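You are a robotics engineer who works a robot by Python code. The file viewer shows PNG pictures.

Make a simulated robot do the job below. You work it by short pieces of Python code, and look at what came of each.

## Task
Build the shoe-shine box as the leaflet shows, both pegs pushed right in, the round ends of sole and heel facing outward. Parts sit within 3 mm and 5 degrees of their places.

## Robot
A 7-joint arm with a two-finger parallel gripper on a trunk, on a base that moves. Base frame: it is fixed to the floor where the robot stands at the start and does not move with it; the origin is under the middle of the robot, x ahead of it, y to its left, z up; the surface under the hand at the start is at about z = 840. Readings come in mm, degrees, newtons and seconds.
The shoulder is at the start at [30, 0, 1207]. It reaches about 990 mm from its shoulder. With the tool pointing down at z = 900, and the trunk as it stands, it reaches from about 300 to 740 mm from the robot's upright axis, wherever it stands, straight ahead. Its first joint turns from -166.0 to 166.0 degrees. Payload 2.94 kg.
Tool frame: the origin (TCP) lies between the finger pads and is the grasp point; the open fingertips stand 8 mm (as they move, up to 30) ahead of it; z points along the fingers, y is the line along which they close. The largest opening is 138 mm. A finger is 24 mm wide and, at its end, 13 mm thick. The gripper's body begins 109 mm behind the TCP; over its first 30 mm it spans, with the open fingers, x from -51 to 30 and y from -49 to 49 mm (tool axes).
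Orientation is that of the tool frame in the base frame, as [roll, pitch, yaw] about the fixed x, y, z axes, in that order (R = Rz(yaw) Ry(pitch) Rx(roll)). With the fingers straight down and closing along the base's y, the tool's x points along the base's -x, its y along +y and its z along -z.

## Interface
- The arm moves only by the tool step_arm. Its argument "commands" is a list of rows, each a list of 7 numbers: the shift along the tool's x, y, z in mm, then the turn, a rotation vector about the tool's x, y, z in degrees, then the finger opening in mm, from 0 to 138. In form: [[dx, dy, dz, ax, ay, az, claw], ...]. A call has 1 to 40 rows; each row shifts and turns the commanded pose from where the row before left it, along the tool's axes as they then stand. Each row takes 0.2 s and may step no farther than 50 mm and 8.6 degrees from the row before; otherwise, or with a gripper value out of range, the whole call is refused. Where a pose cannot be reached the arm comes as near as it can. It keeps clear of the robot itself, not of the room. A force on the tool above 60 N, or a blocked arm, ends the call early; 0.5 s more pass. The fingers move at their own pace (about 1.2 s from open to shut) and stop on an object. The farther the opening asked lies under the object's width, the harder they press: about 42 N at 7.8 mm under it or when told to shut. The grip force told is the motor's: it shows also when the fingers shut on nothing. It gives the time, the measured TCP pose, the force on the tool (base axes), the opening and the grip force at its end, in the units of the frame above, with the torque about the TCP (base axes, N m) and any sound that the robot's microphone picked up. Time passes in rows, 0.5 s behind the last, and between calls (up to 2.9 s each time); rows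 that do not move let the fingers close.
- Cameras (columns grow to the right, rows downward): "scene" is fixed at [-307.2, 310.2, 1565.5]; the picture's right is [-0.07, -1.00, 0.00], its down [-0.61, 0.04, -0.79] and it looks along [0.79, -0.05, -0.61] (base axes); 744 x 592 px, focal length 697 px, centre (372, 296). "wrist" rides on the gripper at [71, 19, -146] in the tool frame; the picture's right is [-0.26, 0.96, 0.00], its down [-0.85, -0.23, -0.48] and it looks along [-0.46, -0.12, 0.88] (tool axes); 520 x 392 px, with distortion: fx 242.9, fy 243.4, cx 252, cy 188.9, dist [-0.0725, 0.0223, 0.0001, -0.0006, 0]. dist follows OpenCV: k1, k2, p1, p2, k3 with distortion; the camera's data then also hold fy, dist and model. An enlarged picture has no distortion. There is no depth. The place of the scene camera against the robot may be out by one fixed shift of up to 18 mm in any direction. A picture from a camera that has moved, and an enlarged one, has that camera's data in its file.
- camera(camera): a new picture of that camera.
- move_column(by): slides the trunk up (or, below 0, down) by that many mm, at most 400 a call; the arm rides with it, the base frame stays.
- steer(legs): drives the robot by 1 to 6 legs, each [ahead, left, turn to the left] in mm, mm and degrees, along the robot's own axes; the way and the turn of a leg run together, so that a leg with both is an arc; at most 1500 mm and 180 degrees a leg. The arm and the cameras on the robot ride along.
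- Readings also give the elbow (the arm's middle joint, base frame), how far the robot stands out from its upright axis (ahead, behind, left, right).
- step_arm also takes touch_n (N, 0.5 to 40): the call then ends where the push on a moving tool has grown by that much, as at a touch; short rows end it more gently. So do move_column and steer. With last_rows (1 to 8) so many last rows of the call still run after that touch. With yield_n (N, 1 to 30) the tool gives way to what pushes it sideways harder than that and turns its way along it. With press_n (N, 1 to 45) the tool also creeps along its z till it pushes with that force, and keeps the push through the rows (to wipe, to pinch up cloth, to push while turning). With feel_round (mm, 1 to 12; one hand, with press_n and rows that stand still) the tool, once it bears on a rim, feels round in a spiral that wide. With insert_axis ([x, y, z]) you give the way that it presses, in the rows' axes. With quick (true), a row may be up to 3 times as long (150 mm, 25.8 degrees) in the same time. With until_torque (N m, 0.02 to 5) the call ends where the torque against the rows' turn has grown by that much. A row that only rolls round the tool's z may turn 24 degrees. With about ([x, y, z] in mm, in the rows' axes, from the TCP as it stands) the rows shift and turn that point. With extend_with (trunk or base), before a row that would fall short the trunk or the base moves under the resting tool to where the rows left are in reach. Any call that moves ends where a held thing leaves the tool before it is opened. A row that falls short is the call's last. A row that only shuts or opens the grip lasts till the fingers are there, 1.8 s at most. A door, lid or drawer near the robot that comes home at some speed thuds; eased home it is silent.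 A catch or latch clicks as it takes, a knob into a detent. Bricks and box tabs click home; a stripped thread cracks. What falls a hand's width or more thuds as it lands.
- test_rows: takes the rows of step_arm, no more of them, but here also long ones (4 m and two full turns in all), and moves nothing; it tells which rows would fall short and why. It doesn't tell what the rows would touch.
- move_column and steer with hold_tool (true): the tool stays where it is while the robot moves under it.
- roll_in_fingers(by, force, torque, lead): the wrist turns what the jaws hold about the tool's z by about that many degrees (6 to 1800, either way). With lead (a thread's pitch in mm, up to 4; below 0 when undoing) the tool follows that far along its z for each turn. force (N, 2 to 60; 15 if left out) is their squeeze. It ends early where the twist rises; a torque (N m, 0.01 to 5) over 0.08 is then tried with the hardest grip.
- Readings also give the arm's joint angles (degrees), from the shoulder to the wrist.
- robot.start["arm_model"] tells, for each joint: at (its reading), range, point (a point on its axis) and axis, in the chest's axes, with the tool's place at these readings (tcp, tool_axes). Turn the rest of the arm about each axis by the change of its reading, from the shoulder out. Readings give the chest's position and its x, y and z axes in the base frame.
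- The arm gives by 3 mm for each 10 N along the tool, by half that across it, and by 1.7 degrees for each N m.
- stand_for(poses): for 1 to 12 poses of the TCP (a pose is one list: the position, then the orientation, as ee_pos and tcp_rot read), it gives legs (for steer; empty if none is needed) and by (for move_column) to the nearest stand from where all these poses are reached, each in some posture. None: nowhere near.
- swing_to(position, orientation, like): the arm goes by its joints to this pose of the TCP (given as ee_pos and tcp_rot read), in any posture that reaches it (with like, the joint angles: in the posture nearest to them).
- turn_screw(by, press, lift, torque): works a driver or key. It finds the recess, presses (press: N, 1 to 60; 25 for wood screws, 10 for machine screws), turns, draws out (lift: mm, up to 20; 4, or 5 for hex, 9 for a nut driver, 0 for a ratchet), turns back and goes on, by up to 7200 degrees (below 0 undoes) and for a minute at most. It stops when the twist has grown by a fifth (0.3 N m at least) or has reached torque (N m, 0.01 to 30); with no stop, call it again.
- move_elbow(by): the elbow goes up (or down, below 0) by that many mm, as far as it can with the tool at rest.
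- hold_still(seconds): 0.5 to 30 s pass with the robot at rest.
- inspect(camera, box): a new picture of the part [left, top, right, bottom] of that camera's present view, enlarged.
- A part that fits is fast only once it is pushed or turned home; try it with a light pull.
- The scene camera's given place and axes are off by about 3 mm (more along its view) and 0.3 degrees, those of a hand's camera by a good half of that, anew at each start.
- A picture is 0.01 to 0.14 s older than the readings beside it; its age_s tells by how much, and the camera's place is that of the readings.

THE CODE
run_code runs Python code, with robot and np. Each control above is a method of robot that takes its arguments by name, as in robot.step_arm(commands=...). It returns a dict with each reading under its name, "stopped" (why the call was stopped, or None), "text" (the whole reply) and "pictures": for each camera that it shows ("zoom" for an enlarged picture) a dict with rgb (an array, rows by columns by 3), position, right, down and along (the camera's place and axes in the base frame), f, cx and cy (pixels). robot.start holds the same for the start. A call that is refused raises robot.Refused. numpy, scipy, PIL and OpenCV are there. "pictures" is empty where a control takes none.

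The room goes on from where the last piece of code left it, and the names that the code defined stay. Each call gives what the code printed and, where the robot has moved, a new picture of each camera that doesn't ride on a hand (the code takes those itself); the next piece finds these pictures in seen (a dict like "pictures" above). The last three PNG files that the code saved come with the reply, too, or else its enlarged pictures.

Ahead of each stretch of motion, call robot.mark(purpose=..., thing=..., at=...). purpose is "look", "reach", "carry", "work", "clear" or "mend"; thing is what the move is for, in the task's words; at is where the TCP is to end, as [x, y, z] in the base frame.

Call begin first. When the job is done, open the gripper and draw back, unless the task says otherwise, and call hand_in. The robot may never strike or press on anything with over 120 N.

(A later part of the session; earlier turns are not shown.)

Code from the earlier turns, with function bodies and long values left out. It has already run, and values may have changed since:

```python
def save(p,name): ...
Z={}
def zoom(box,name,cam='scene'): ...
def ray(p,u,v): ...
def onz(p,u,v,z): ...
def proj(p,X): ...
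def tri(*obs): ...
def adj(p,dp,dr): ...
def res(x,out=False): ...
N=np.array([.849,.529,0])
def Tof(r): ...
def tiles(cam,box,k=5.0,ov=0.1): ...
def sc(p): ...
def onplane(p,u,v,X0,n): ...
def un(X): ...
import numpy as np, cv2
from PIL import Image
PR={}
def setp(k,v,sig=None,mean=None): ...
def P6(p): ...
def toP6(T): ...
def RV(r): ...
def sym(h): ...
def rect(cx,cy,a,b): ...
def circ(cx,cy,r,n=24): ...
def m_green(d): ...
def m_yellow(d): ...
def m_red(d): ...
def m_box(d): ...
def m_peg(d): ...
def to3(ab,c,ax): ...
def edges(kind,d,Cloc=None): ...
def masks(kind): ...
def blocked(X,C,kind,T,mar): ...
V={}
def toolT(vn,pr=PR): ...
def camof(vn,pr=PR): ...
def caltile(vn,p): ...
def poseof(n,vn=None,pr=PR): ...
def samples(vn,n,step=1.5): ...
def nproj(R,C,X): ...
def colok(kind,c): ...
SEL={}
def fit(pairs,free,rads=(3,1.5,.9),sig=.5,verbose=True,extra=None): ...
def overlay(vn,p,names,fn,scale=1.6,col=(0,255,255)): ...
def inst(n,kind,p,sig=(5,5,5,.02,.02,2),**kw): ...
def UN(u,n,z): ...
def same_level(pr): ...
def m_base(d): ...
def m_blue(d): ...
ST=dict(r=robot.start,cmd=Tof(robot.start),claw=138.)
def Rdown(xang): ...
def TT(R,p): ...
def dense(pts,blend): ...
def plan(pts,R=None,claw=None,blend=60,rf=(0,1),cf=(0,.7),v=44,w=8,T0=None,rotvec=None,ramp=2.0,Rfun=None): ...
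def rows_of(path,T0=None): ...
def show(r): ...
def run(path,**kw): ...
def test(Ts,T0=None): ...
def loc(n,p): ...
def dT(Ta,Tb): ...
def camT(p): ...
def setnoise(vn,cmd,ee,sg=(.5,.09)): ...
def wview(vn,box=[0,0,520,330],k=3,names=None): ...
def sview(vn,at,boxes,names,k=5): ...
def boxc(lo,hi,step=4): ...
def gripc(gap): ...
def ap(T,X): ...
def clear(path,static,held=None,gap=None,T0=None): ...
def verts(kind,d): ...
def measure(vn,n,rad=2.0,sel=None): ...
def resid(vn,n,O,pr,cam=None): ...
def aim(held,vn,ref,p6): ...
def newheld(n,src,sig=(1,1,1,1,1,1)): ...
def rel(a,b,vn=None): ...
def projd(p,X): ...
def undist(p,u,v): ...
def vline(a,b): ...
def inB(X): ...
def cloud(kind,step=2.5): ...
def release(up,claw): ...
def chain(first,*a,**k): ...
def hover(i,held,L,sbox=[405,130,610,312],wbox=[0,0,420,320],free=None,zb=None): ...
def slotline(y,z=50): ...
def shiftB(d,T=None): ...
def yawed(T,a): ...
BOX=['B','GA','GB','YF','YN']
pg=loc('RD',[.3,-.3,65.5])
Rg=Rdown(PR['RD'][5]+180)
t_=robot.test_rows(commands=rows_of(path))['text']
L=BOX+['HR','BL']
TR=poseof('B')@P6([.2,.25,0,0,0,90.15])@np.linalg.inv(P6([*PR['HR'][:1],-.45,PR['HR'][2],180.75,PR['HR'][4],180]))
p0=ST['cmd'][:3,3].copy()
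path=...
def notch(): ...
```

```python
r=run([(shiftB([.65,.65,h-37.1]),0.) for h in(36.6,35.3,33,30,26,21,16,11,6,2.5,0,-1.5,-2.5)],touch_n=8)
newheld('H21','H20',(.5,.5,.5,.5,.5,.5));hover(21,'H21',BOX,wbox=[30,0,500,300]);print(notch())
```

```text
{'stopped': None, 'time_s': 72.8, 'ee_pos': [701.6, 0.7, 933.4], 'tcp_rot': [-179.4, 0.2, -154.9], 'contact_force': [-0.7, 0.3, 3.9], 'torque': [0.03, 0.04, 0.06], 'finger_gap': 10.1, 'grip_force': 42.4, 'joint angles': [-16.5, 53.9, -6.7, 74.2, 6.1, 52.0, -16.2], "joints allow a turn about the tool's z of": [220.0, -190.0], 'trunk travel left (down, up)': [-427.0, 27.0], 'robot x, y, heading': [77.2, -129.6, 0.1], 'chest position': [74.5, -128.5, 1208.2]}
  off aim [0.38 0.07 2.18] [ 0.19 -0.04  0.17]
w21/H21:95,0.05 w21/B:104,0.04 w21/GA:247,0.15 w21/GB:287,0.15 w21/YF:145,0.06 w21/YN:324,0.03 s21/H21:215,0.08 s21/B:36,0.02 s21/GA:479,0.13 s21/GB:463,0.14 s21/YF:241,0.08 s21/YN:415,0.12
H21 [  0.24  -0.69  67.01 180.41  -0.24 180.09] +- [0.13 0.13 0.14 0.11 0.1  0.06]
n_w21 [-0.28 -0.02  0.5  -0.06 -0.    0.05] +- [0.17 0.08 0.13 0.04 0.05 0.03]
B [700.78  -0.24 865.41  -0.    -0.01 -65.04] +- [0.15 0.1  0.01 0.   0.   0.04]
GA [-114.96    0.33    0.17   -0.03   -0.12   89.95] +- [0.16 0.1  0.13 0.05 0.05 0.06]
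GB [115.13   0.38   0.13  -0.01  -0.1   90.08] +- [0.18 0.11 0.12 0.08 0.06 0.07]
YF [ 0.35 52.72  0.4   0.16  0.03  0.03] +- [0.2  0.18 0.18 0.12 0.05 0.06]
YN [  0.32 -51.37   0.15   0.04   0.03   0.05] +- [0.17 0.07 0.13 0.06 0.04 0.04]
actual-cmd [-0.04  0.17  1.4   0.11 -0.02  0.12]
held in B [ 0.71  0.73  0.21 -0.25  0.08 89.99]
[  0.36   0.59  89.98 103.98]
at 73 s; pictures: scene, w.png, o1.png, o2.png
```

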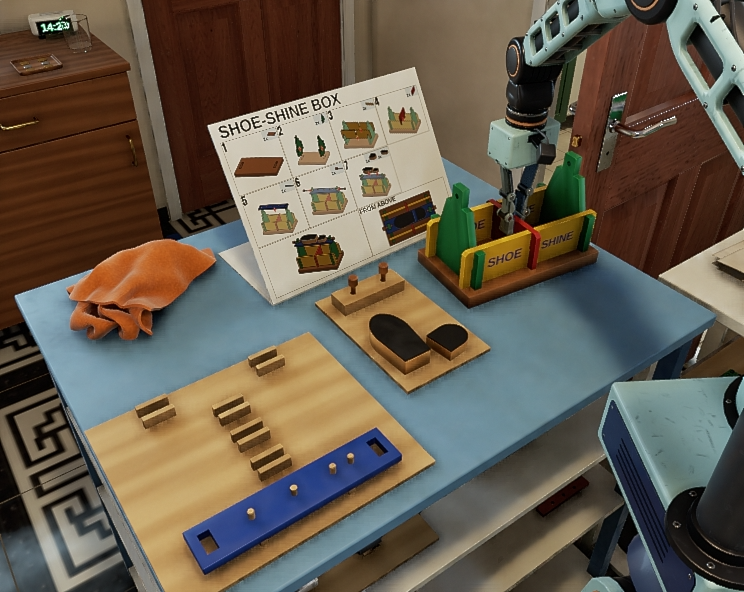

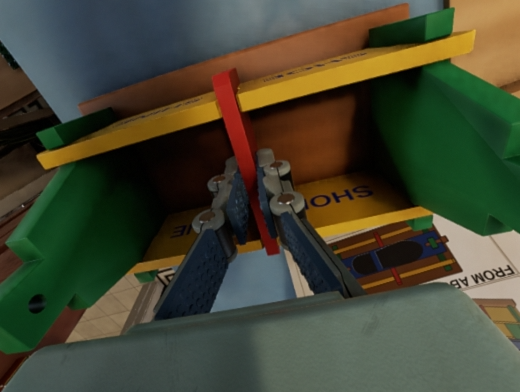

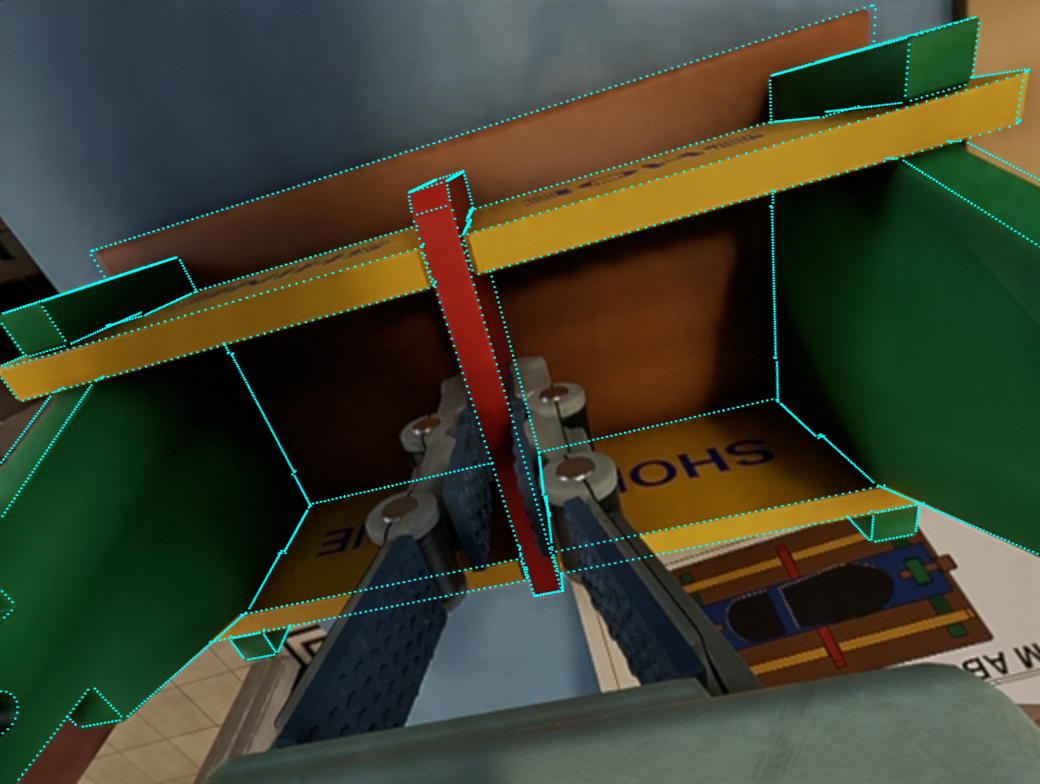

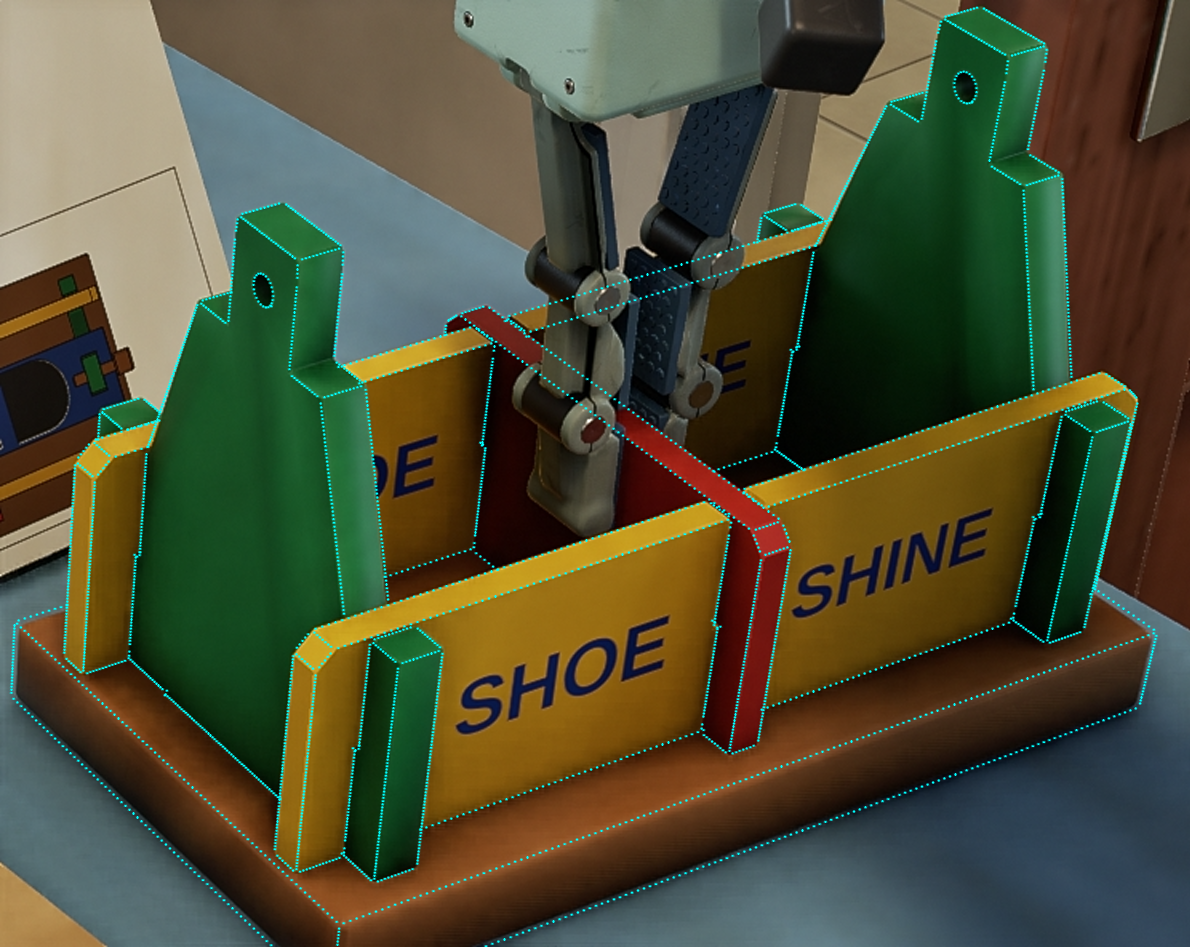

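```python
inst('R','red',rel('B','H21','w21'),(.5,.5,.3,1,.1,.5),parent='B');BOX=['B','GA','GB','YF','YN','R']
zoom([335,205,475,310],'LA','wrist')
y3c=caltile('s0',Z['y3']);a=onz(y3c,328,490,848.3);b=onz(y3c,488,401,848.3)
Ti=np.linalg.inv(poseof('BL'));print(ap(Ti,a),ap(Ti,b),ap(Ti,onplane(y3c,322,447,a,N)))
b4c=caltile('s0',Z['b4']);print('supports',[ap(Ti,onz(b4c,*uv,848.3)) for uv in[(273,466),(294,455),(533,312),(552,302)]])
```

```text
[-21.77  54.05 -23.55] [ 21.54  54.76 -23.56] [-21.6   54.05  -7.93]
supports [array([-64.4 , -24.98, -23.55]), array([-55.6 , -25.48, -23.55]), array([ 55.51, -24.41, -23.56]), array([ 64.59, -24.88, -23.56])]
at 73 s; pictures: LA.png
```

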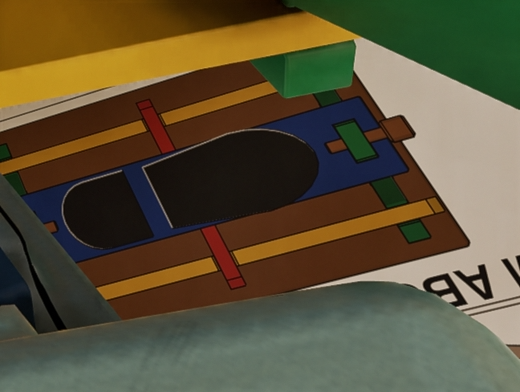

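```python
p0=ST['cmd'][:3,3].copy();pg=loc('BL',[0,-.5,10.5]);Rg=Rdown(PR['BL'][5]+180)
robot.mark(purpose='clear',thing='red divider',at=(p0+[0,0,2]).round(1).tolist())
r=run(release([0,0,2],30))
path=plan([p0+[0,0,80],loc('B',[-55,-170,160]),pg+[0,0,125],pg],Rg,claw=69,blend=[42,90,55],rf=(.13,.86),ramp=3.5)
clear(path,BOX+['BL','DOOR','HAN']);t_=robot.test_rows(commands=rows_of(path))['text'];print(t_)
assert t_.startswith('every')
robot.mark(purpose='reach',thing='blue top board',at=pg.round(1).tolist())
r=run(path)
wview('w22',[100,0,400,300],3,['BL'])
OB=fit([('w22','BL')],['n_w22'],rads=(3,1.5,.9))
print('actual-cmd',dT(toolT('w22'),ST['cmd']),'tool in BL',toP6(np.linalg.inv(poseof('BL'))@toolT('w22')))
zoom([230,440,370,551],'o2');None
```

```text
{'stopped': None, 'time_s': 73.7, 'ee_pos': [701.5, 1.1, 931.5], 'tcp_rot': [-179.4, 0.2, -154.9], 'contact_force': [-0.2, 0.4, 0.4], 'torque': [0.01, 0.03, -0.02], 'finger_gap': 29.7, 'grip_force': 0.0, 'joint angles': [-16.5, 53.9, -6.7, 74.4, 6.1, 51.8, -16.2], "joints allow a turn about the tool's z of": [220.0, -190.0], 'trunk travel left (down, up)': [-427.0, 27.0], 'robot x, y, heading': [77.2, -129.6, 0.1], 'chest position': [75.7, -129.0, 1207.5]}
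  off aim [ 0.28  0.47 -1.72] [ 0.19 -0.04  0.17]
clear 28 28 36 41 46 99 99 99 99 99 99 99 99 99 99 99 99 99 99 35 7 6 6
every row is in reach
{'stopped': None, 'time_s': 78.7, 'ee_pos': [205.4, 360.9, 882.1], 'tcp_rot': [-180.0, -0.3, 121.9], 'contact_force': [0.5, -0.2, -0.6], 'torque': [0.02, 0.02, 0.01], 'finger_gap': 68.7, 'grip_force': 0.1, 'joint angles': [-86.6, 46.6, -10.6, 101.6, 14.6, 33.0, 125.2], "joints allow a turn about the tool's z of": [70.0, -360.0], 'trunk travel left (down, up)': [-427.0, 27.0], 'robot x, y, heading': [77.2, -129.6, 0.1], 'chest position': [75.6, -128.9, 1207.4]}
  off aim [ 0.44 -0.17 -0.25] [0.25 0.16 0.13]
w22/BL:402,0.05
n_w22 [-0.81 -0.52  0.97 -0.07 -0.05  0.12] +- [0.05 0.08 0.12 0.06 0.07 0.03]
actual-cmd [0.31 0.21 0.95 0.24 0.19 0.05] tool in BL [  -0.02   -0.12   11.45 -179.97   -0.31 -179.95]
at 79 s; pictures: scene, w.png, o2.png
```

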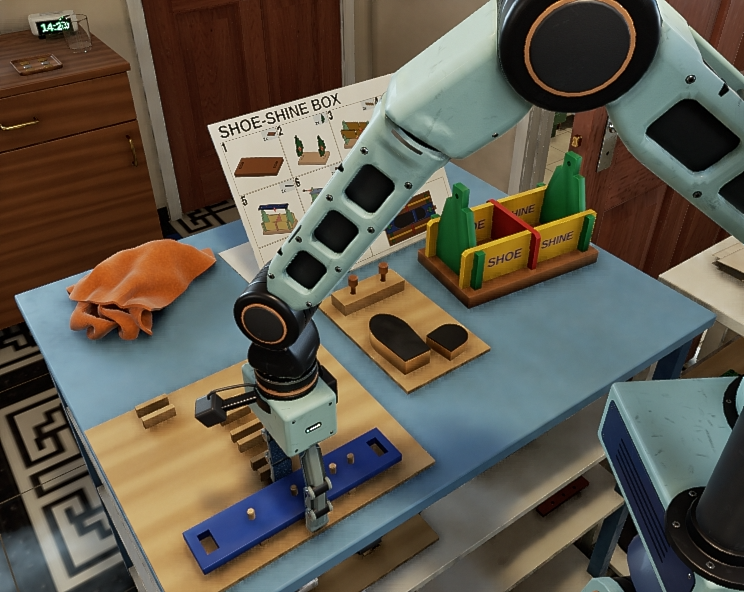

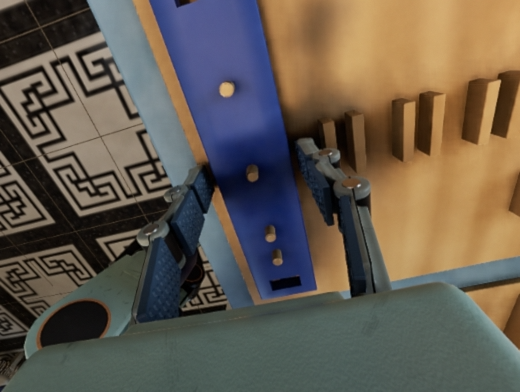

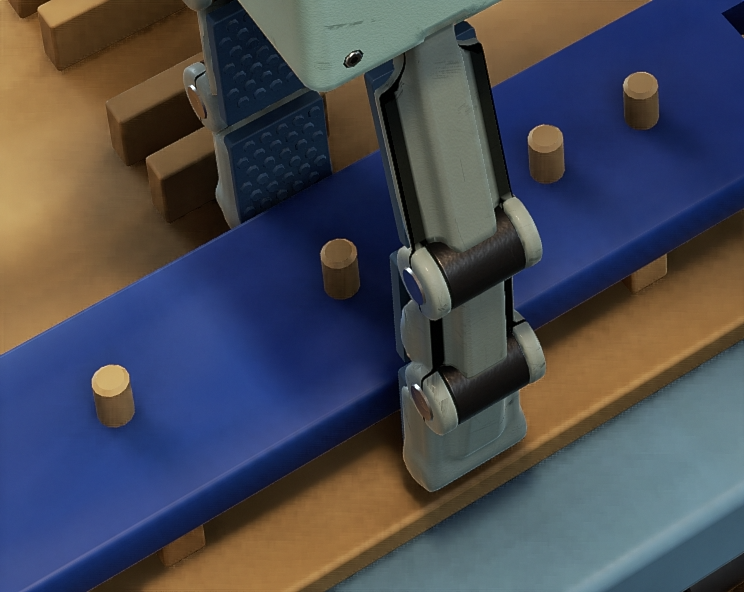

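```python
T=ST['cmd'].copy();T[2,3]-=1.5
r=run([(T,0.)])
inst('HB','blue',[0,0,10,180,.3,180],(3,3,3,2,2,2),parent='tool');SEL['HB']=lambda X:(np.abs(X[:,0])>16)|(np.abs(X[:,1])<10)
L=BOX+['HB']
wview('w23',[100,0,400,300],3,L);sview('s23','w23',[[175,420,410,580]],L,6)
OB=fit([('w23','HB'),('s23','HB')],['HB','n_w23'],rads=(3,2,1.2,.9))
print('actual-cmd',dT(toolT('w23'),ST['cmd']),toP6(poseof('HB','w23')),PR['BL'])
x,y,ya,d=slotline(0,150);print(x,y,ya,d)
TL=poseof('B')@P6([x,y,136.5,0,0,ya])@np.linalg.inv(P6(PR['HB']))
p0=ST['cmd'][:3,3].copy()
path=plan([p0+[0,0,130],loc('B',[-290,-70,214]),TL[:3,3]+[0,0,68],TL[:3,3]+[0,0,41]],TL[:3,:3],blend=[70,120,22],rf=(.1,.7),ramp=3.5)
clear(path,BOX+['DOOR','HAN'],'HB',56);print(robot.test_rows(commands=rows_of(path))['text'])
```

```text
{'stopped': None, 'time_s': 79.6, 'ee_pos': [205.6, 360.8, 881.8], 'tcp_rot': [-180.0, -0.3, 121.9], 'contact_force': [0.7, -0.7, 2.9], 'torque': [-0.04, -0.06, 0.06], 'finger_gap': 55.9, 'grip_force': 41.2, 'joint angles': [-86.5, 46.6, -10.5, 101.6, 14.6, 32.9, 125.2], "joints allow a turn about the tool's z of": [70.0, -360.0], 'trunk travel left (down, up)': [-427.0, 27.0], 'robot x, y, heading': [77.2, -129.6, 0.1], 'chest position': [75.6, -129.2, 1207.5]}
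  off aim [ 0.64 -0.27  0.95] [0.25 0.16 0.13]
w23/HB:380,0.04 s23/HB:462,0.05
HB [  0.4   -0.93  11.02 180.09   0.4  180.03] +- [0.09 0.04 0.14 0.15 0.06 0.03]
n_w23 [-0.07 -0.59  0.22 -0.13 -0.11  0.04] +- [0.21 0.1  0.27 0.07 0.08 0.05]
actual-cmd [ 1.18  0.06  1.43  0.22  0.15 -0.04] [205.1  361.03 871.26   0.08  -0.13 -58.31] [205.38 361.34 871.85   0.    -0.   -58.23]
0.032015488263191116 0.07061633903927975 0.02789195995671832 230.14719950535107
clear 16/99 34/99 65/99 99/99 99/99 99/99 99/99 99/99 99/99 99/99 99/99 99/57 99/39 99/35 39/34 28/35 33/35 99/35 99/31 99/14 99/8
every row is in reach
at 80 s; pictures: scene, w.png
```

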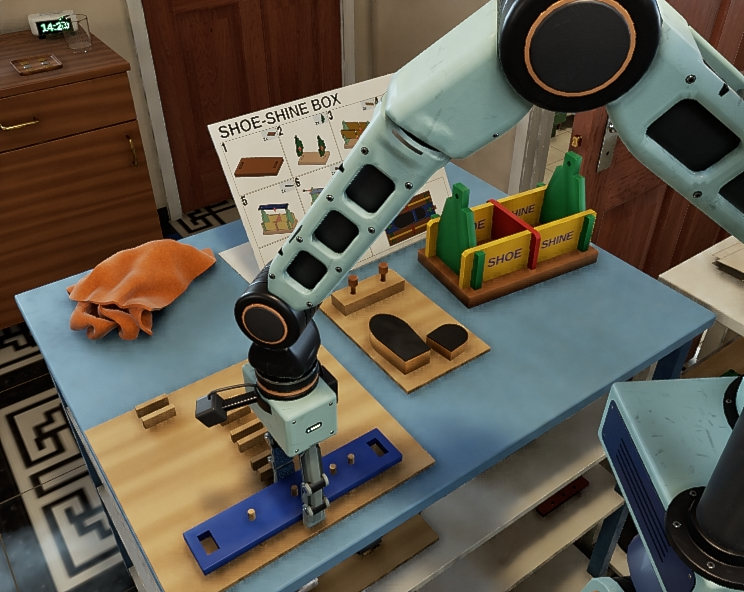

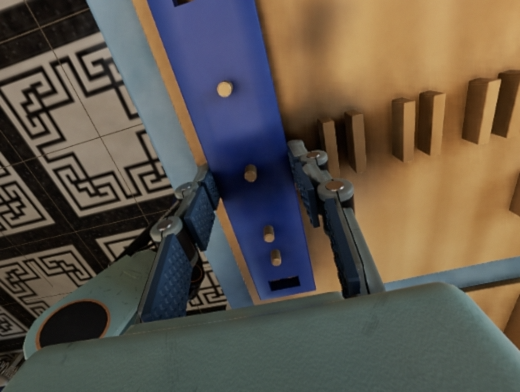

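```python
path=plan([p0+[0,0,130],loc('B',[-290,-70,214]),TL[:3,3]+[0,0,70],TL[:3,3]+[0,0,44]],TL[:3,:3],blend=[70,120,22],rf=(.1,.7),ramp=3.5)
path+=[(shiftB([0,0,-h],path[-1][0]),0.) for h in(3.5,5.5)]
robot.mark(purpose='carry',thing='blue top board',at=TL[:3,3].round(1).tolist())
r=run(path)
newheld('H24','HB');hover(24,'H24',BOX,wbox=[60,0,420,310]);print(slotline(0,155))
```

```text
{'stopped': None, 'time_s': 84.6, 'ee_pos': [701.9, -1.2, 1051.1], 'tcp_rot': [179.8, -0.4, 114.9], 'contact_force': [0.3, 0.7, -0.7], 'torque': [0.01, 0.01, -0.01], 'finger_gap': 55.9, 'grip_force': 41.7, 'joint angles': [-24.3, 46.3, -21.8, 70.3, 17.5, 66.6, 66.9], "joints allow a turn about the tool's z of": [120.0, -270.0], 'trunk travel left (down, up)': [-427.0, 27.0], 'robot x, y, heading': [77.2, -129.6, 0.1], 'chest position': [75.8, -129.0, 1207.5]}
  off aim [-0.03 -0.95 -0.33] [ 0.13 -0.26 -0.12]
w24/H24:386,0.06 w24/B:54,0.05 w24/GA:134,0.10 w24/GB:61,0.17 w24/YF:127,0.06 w24/R:127,0.06 s24/H24:452,0.05 s24/B:37,0.01 s24/GA:423,0.13 s24/GB:388,0.13 s24/YF:294,0.09 s24/YN:417,0.12 s24/R:246,0.07
H24 [  0.4   -0.93  11.01 179.82   0.41 180.05] +- [0.08 0.04 0.1  0.1  0.04 0.02]
n_w24 [ 1.2  -0.76  0.87  0.01  0.04  0.11] +- [0.2  0.09 0.12 0.04 0.06 0.03]
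B [700.67  -0.26 865.41  -0.    -0.01 -65.11] +- [0.16 0.11 0.01 0.   0.   0.07]
GA [-115.1     0.06    0.38   -0.01   -0.04   90.  ] +- [0.16 0.18 0.14 0.06 0.07 0.08]
GB [115.15   0.54   0.17   0.01  -0.02  90.12] +- [0.21 0.21 0.13 0.1  0.08 0.11]
YF [ 0.18 52.59  0.39 -0.01  0.02  0.09] +- [0.17 0.13 0.12 0.1  0.05 0.08]
YN [  0.12 -51.5    0.46   0.15   0.06   0.16] +- [0.26 0.27 0.22 0.09 0.04 0.08]
R [ 0.81  0.91  0.29 -0.31  0.06 90.07] +- [0.19 0.13 0.14 0.14 0.07 0.08]
actual-cmd [ 0.8  -0.77 -0.25  0.16 -0.16 -0.15]
held in B [  1.09   0.64 174.76  -0.05   0.07  -0.07]
(np.float64(0.027806423027456617), np.float64(0.21842711470179804), np.float64(0.13567892161050116), np.float64(230.3044146333007))
at 85 s; pictures: scene, w.png, o1.png, o2.png
```

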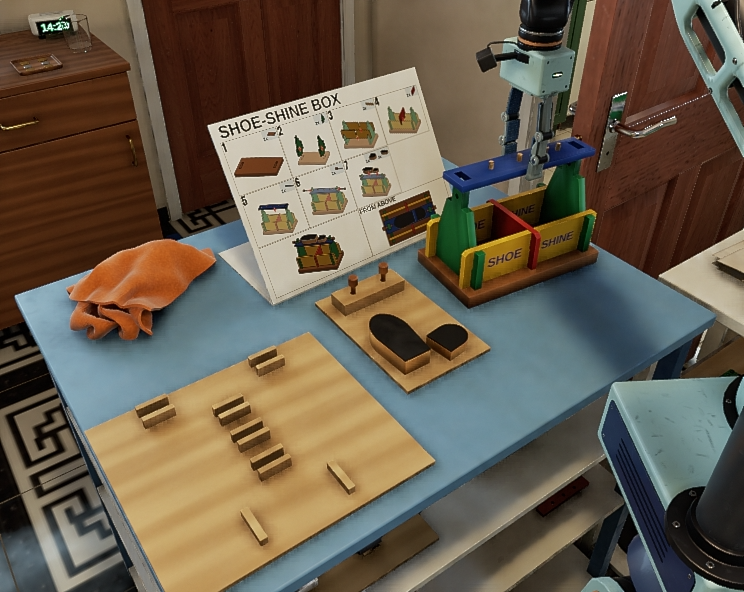

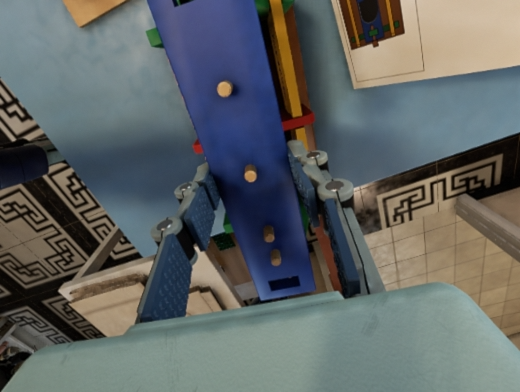

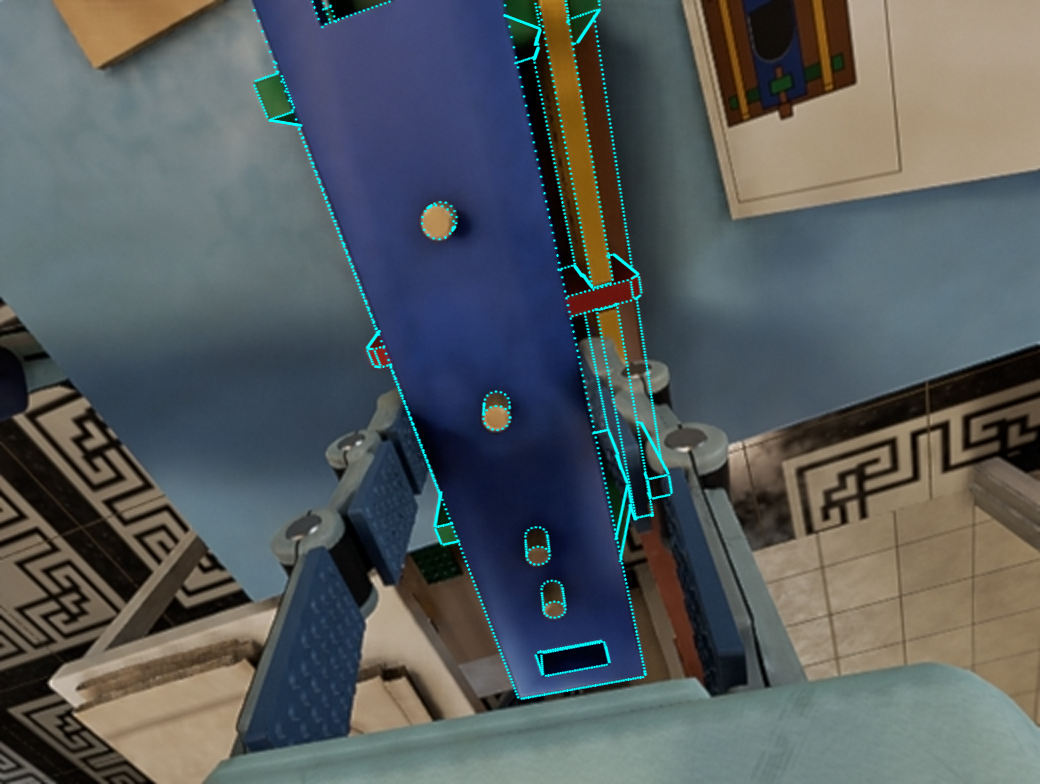

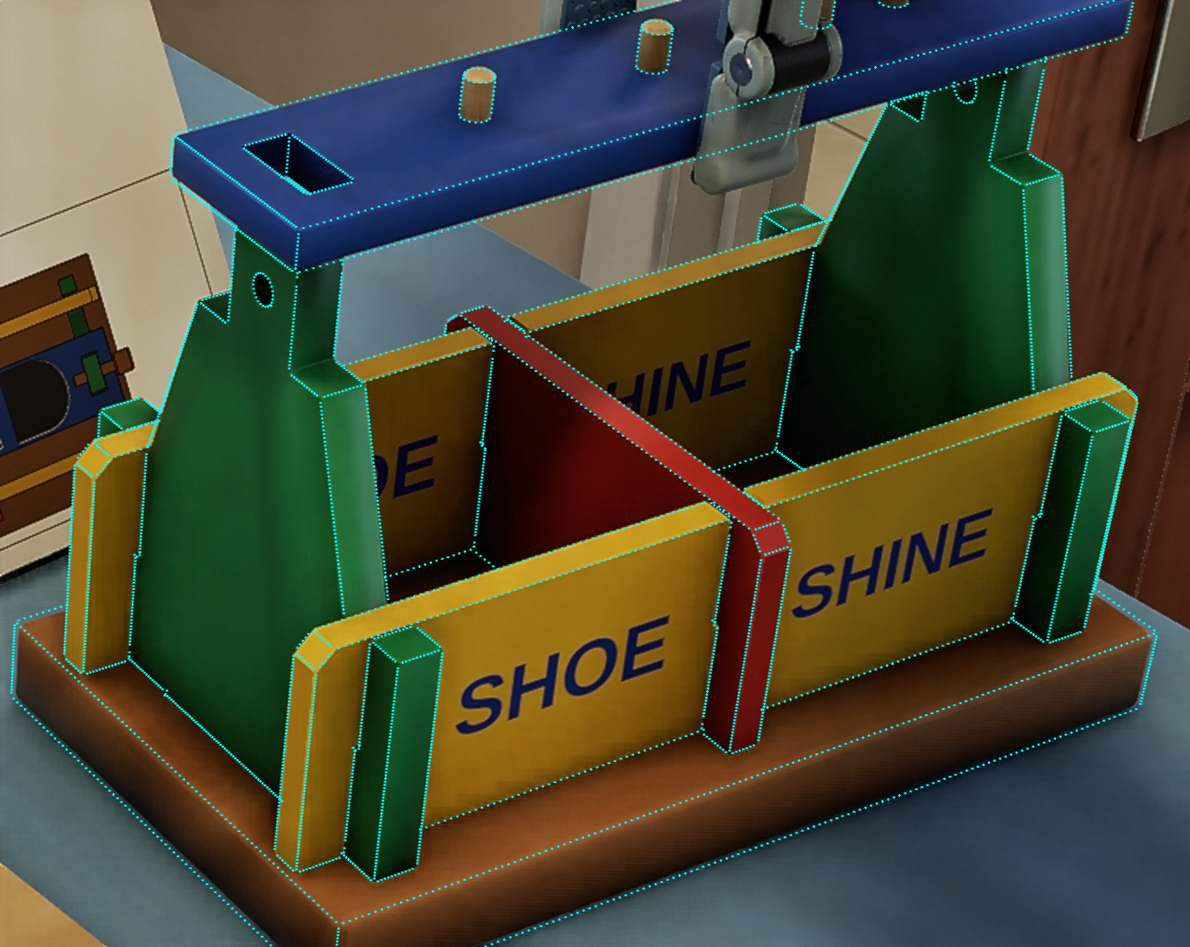

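```python
r=run([(yawed(shiftB([-.6,-.2,h-174.8]),.08),0.) for h in(172.5,171)])
newheld('H25','H24',(.3,.3,.3,.3,.3,.3));hover(25,'H25',BOX,wbox=[60,0,420,310],zb=[430,125,600,260]);print(slotline(0,155))
```

```text
{'stopped': None, 'time_s': 85.2, 'ee_pos': [701.6, 0.9, 1047.9], 'tcp_rot': [179.9, -0.4, 114.9], 'contact_force': [0.2, -0.4, -0.3], 'torque': [0.0, 0.02, 0.0], 'finger_gap': 55.9, 'grip_force': 41.8, 'joint angles': [-24.4, 46.5, -21.7, 70.5, 17.5, 66.2, 66.9], "joints allow a turn about the tool's z of": [120.0, -270.0], 'trunk travel left (down, up)': [-427.0, 27.0], 'robot x, y, heading': [77.2, -129.6, 0.1], 'chest position': [75.9, -128.9, 1207.5]}
  off aim [0.11 0.69 0.27] [ 0.09 -0.17 -0.2 ]
w25/H25:387,0.05 w25/B:105,0.03 w25/GA:129,0.07 w25/GB:78,0.17 w25/YF:124,0.07 w25/R:128,0.07 s25/H25:452,0.05 s25/B:36,0.01 s25/GA:420,0.13 s25/GB:363,0.14 s25/YF:294,0.09 s25/YN:417,0.12 s25/R:246,0.08
H25 [  0.38  -0.92  11.05 179.84   0.41 180.05] +- [0.07 0.04 0.09 0.1  0.04 0.02]
n_w25 [ 1.21 -0.66  0.77  0.06 -0.06  0.07] +- [0.19 0.09 0.1  0.04 0.05 0.03]
B [700.63  -0.28 865.41  -0.    -0.01 -65.08] +- [0.16 0.11 0.01 0.   0.   0.05]
GA [-115.11    0.16    0.38   -0.01   -0.05   89.99] +- [0.15 0.16 0.13 0.06 0.07 0.07]
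GB [115.13   0.51   0.18  -0.    -0.04  90.09] +- [0.21 0.17 0.13 0.1  0.08 0.1 ]
YF [ 0.17 52.57  0.43 -0.02  0.02  0.06] +- [0.16 0.13 0.12 0.1  0.05 0.06]
YN [  0.1  -51.47   0.46   0.16   0.06   0.13] +- [0.25 0.27 0.22 0.09 0.04 0.07]
R [ 0.79  0.91  0.31 -0.3   0.07 90.03] +- [0.19 0.12 0.13 0.14 0.07 0.07]
actual-cmd [ 0.92 -0.47 -0.32  0.15 -0.12 -0.23]
held in B [  0.28   0.71 170.86  -0.08   0.08  -0.1 ]
(np.float64(-0.01035110840968656), np.float64(0.21115784614570907), np.float64(0.08858262490413026), np.float64(230.25908704709454))
at 85 s; pictures: scene, w.png, o1.png, o2.png
```

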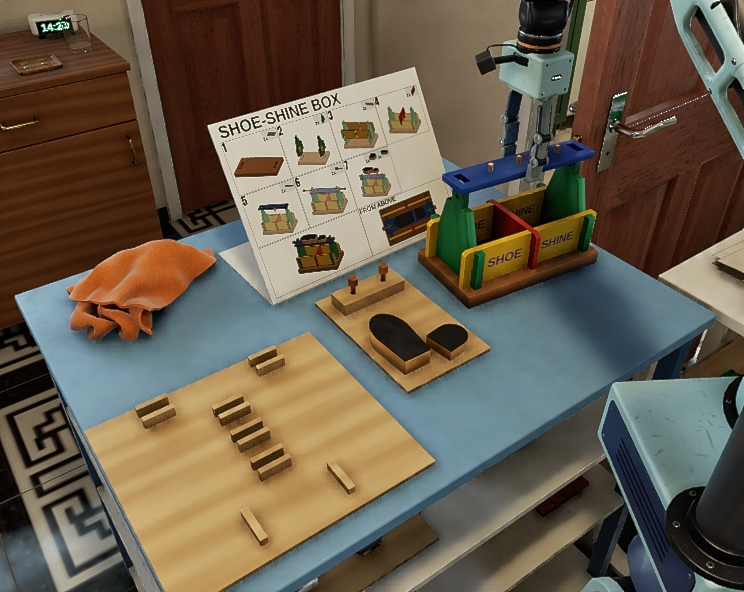

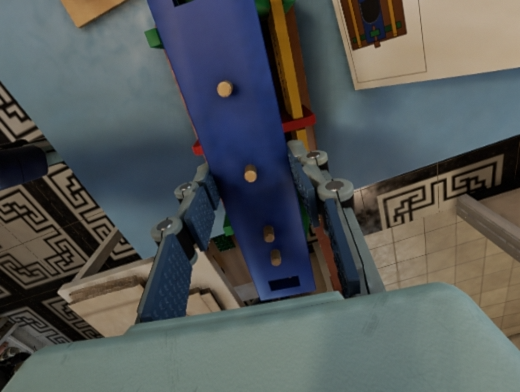

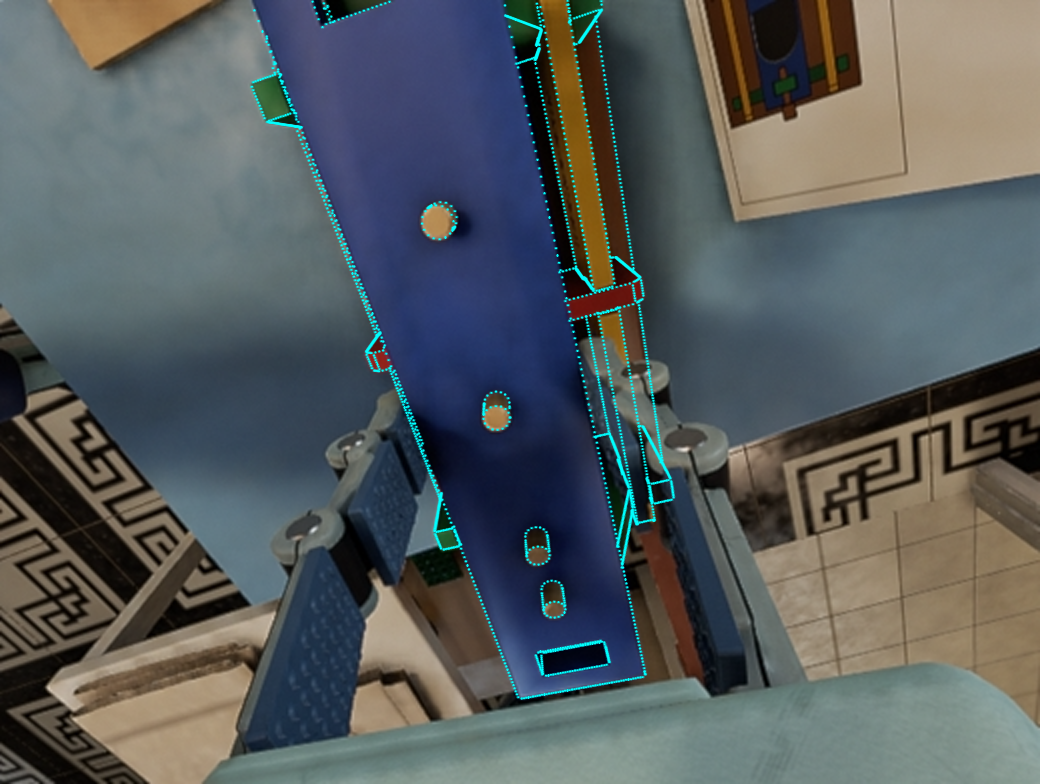

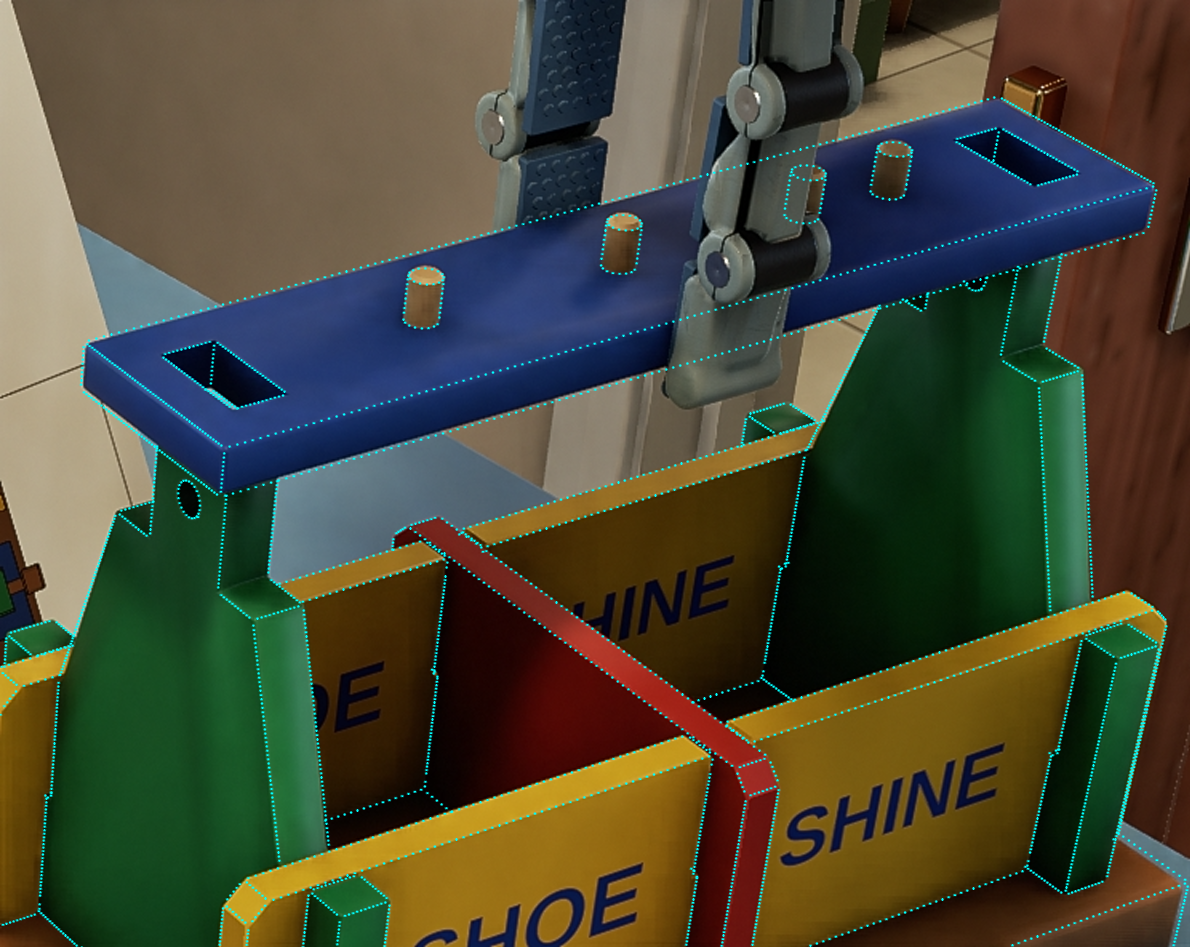

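```python
r=run([(yawed(shiftB([-.2,-.4,h-170.9]),.05),0.) for h in(169.7,168.2,166.5,164,160,155,150,145,141,138,136,134.8,134)],touch_n=8)
newheld('H26','H25',(.5,.5,.5,.5,.5,.5));hover(26,'H26',BOX,wbox=[60,0,420,310],zb=[430,135,600,270]);print(slotline(0,140))
```

```text
{'stopped': None, 'time_s': 87.9, 'ee_pos': [699.2, -0.1, 1014.4], 'tcp_rot': [179.9, -0.4, 114.9], 'contact_force': [-0.1, -0.5, 6.7], 'torque': [-0.08, 0.14, -0.02], 'finger_gap': 55.9, 'grip_force': 41.4, 'joint angles': [-24.2, 48.7, -21.0, 72.3, 18.2, 62.2, 66.4], "joints allow a turn about the tool's z of": [120.0, -270.0], 'trunk travel left (down, up)': [-427.0, 27.0], 'robot x, y, heading': [77.2, -129.6, 0.1], 'chest position': [75.1, -129.7, 1207.6]}
  off aim [-1.85 -0.31  3.67] [ 0.09 -0.17 -0.25]
w26/H26:311,0.05 w26/B:50,0.05 w26/GA:75,0.07 w26/GB:182,0.13 w26/YF:107,0.05 w26/YN:80,0.05 w26/R:137,0.09 s26/H26:354,0.05 s26/B:37,0.01 s26/GA:423,0.15 s26/GB:353,0.16 s26/YF:169,0.11 s26/YN:416,0.12 s26/R:223,0.08
H26 [  0.41  -0.9   11.03 179.87   0.48 180.06] +- [0.09 0.04 0.11 0.12 0.05 0.03]
n_w26 [ 1.17 -0.31  1.35  0.13 -0.09  0.06] +- [0.18 0.09 0.12 0.04 0.06 0.03]
B [700.65  -0.27 865.41  -0.    -0.01 -65.08] +- [0.16 0.11 0.01 0.   0.   0.07]
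GA [-115.09    0.18    0.29   -0.02   -0.09   90.01] +- [0.16 0.19 0.14 0.06 0.07 0.09]
GB [114.92   0.48   0.14   0.1   -0.15  90.32] +- [0.29 0.22 0.13 0.11 0.07 0.18]
YF [ 0.25 52.61  0.52  0.07  0.01  0.05] +- [0.17 0.15 0.18 0.11 0.06 0.08]
YN [  0.22 -51.39   0.37   0.14   0.03   0.1 ] +- [0.17 0.15 0.12 0.09 0.04 0.07]
R [ 0.8   0.93  0.33 -0.31  0.05 90.06] +- [0.19 0.13 0.15 0.15 0.08 0.09]
actual-cmd [ 0.36 -0.5   2.76  0.15 -0.16 -0.22]
held in B [ -0.15  -0.21 137.05  -0.01  -0.01  -0.05]
(np.float64(0.005805876082327188), np.float64(0.031047121351867865), np.float64(0.03785556733172056), np.float64(230.30214841147236))
at 88 s; pictures: scene, w.png, o1.png, o2.png
```

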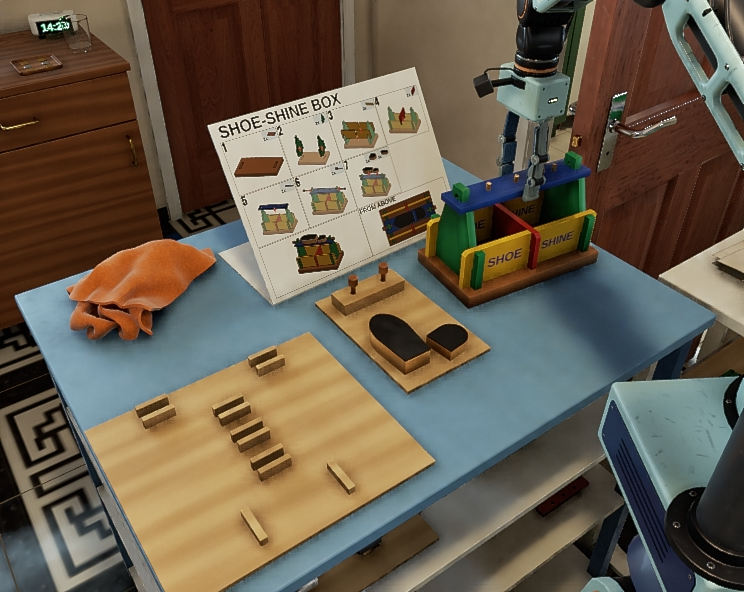

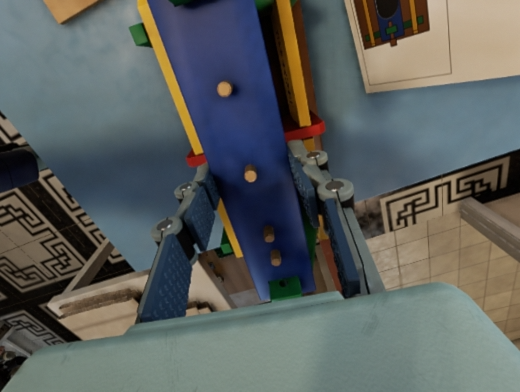

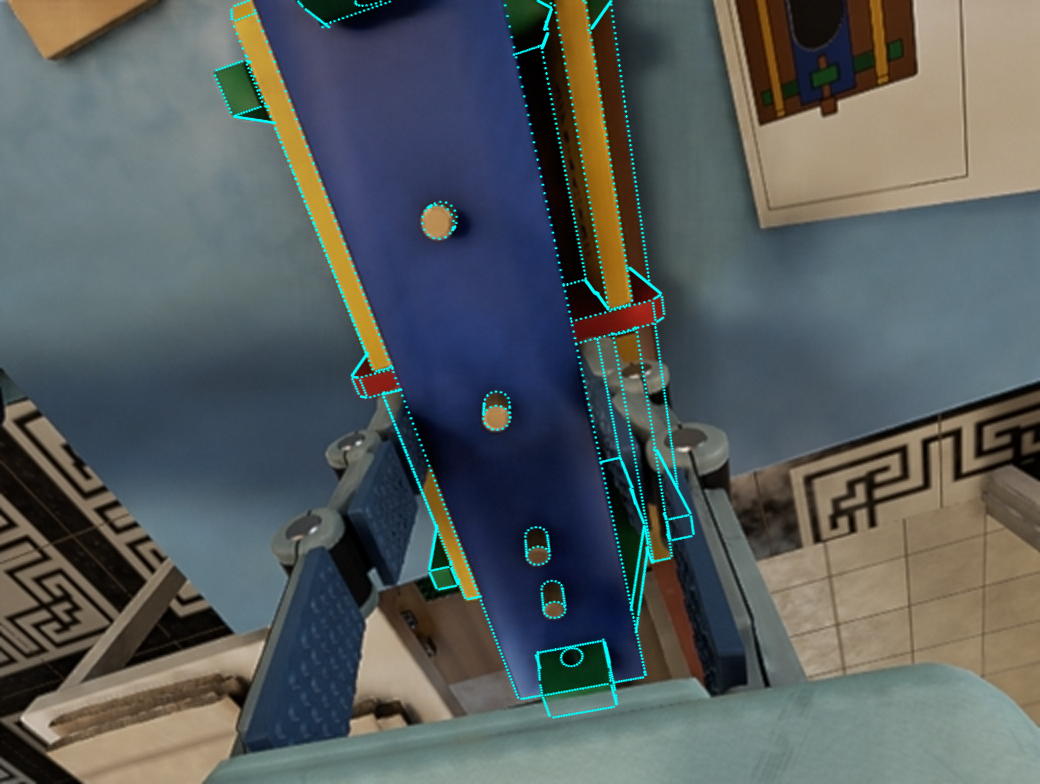

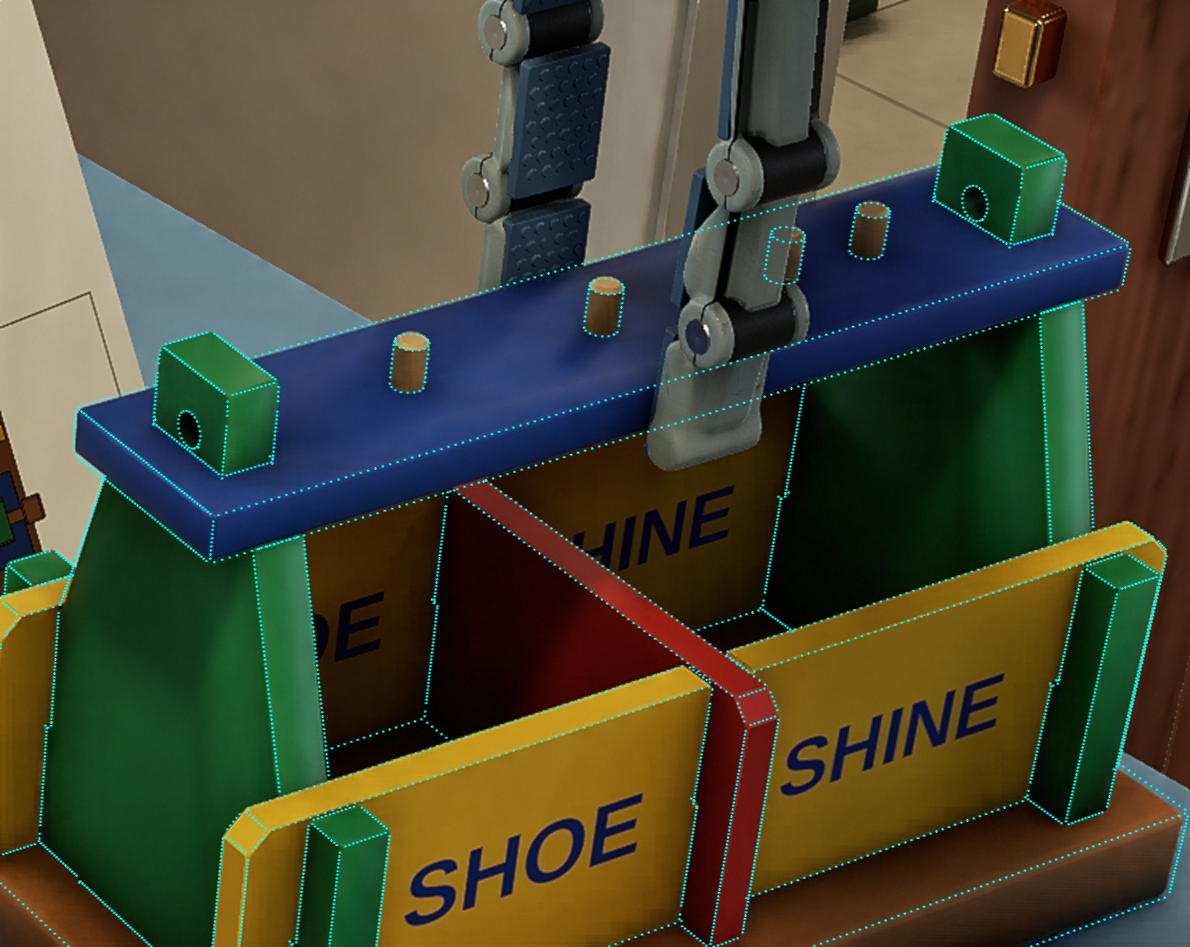

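```python
inst('TOP','blue',rel('B','H26','w26'),(.5,.5,.3,.2,.1,.3),parent='B');BOX=['B','GA','GB','YF','YN','R','TOP']
src=np.float32([(65,243),(529,58),(625,380),(170,578)]);s_=3.6
dst=np.float32([(-140,80),(140,80),(140,-80),(-140,-80)])*[s_,-s_]+[160*s_,90*s_]
Hm=cv2.getPerspectiveTransform(src,dst.astype(np.float32));LF=cv2.warpPerspective(Z['L1']['rgb'],Hm,(int(320*s_),int(180*s_)),flags=cv2.INTER_CUBIC)
im=(255*(LF/255.)**.7).astype(np.uint8)
for x in range(-150,151,10):
    u=int((x+160)*s_);cv2.line(im,(u,int(90*s_)-4),(u,int(90*s_)+4),(0,255,255),1)
    if x%50==0: cv2.putText(im,str(x),(u-14,int(90*s_)+22),0,.45,(0,255,255),1)
Image.fromarray(im).save('o1.png')
zoom([335,255,405,311],'p1')
inst('P1','peg',[582,280,894,0,0,0],(5,5,5,1,1,.001));inst('P2','peg',[614,229.5,894,0,0,0],(5,5,5,1,1,.001));setp('peg',[7.5,14,4,20],[1,2,.5,.0005])
pv=['s0','s3','w0','w3','w4']
for v in pv: V[v]['inst']=[n for n in V[v]['inst'] if n not in('P1','P2')]+['P1','P2']
SEL['P1']=SEL['P2']=lambda X:X[:,2]>-14
OB=fit([(v,n) for v in pv for n in('P1','P2')],['P1','P2','peg'],rads=(3,2,1.2,.9))
overlay('s26',Z['p1'],['P1','P2'],'o2.png');None
```

```text
s0/P1:60,0.06 s0/P2:60,0.04 w0/P1:59,0.09 w0/P2:60,0.06 w3/P1:25,0.36 w3/P2:42,0.14 w4/P1:25,0.30 w4/P2:35,0.26
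P1 [587.39 279.59 887.83  -0.02  -0.26   0.  ] +- [0.19 0.06 0.24 0.35 0.61 0.  ]
P2 [619.99 228.46 886.83   0.01  -0.38  -0.  ] +- [0.15 0.06 0.2  0.33 0.63 0.  ]
peg [ 7.84 13.1   3.86 20.  ] +- [0.04 0.19 0.08 0.  ]
at 88 s; pictures: o1.png, p1.png, o2.png
```

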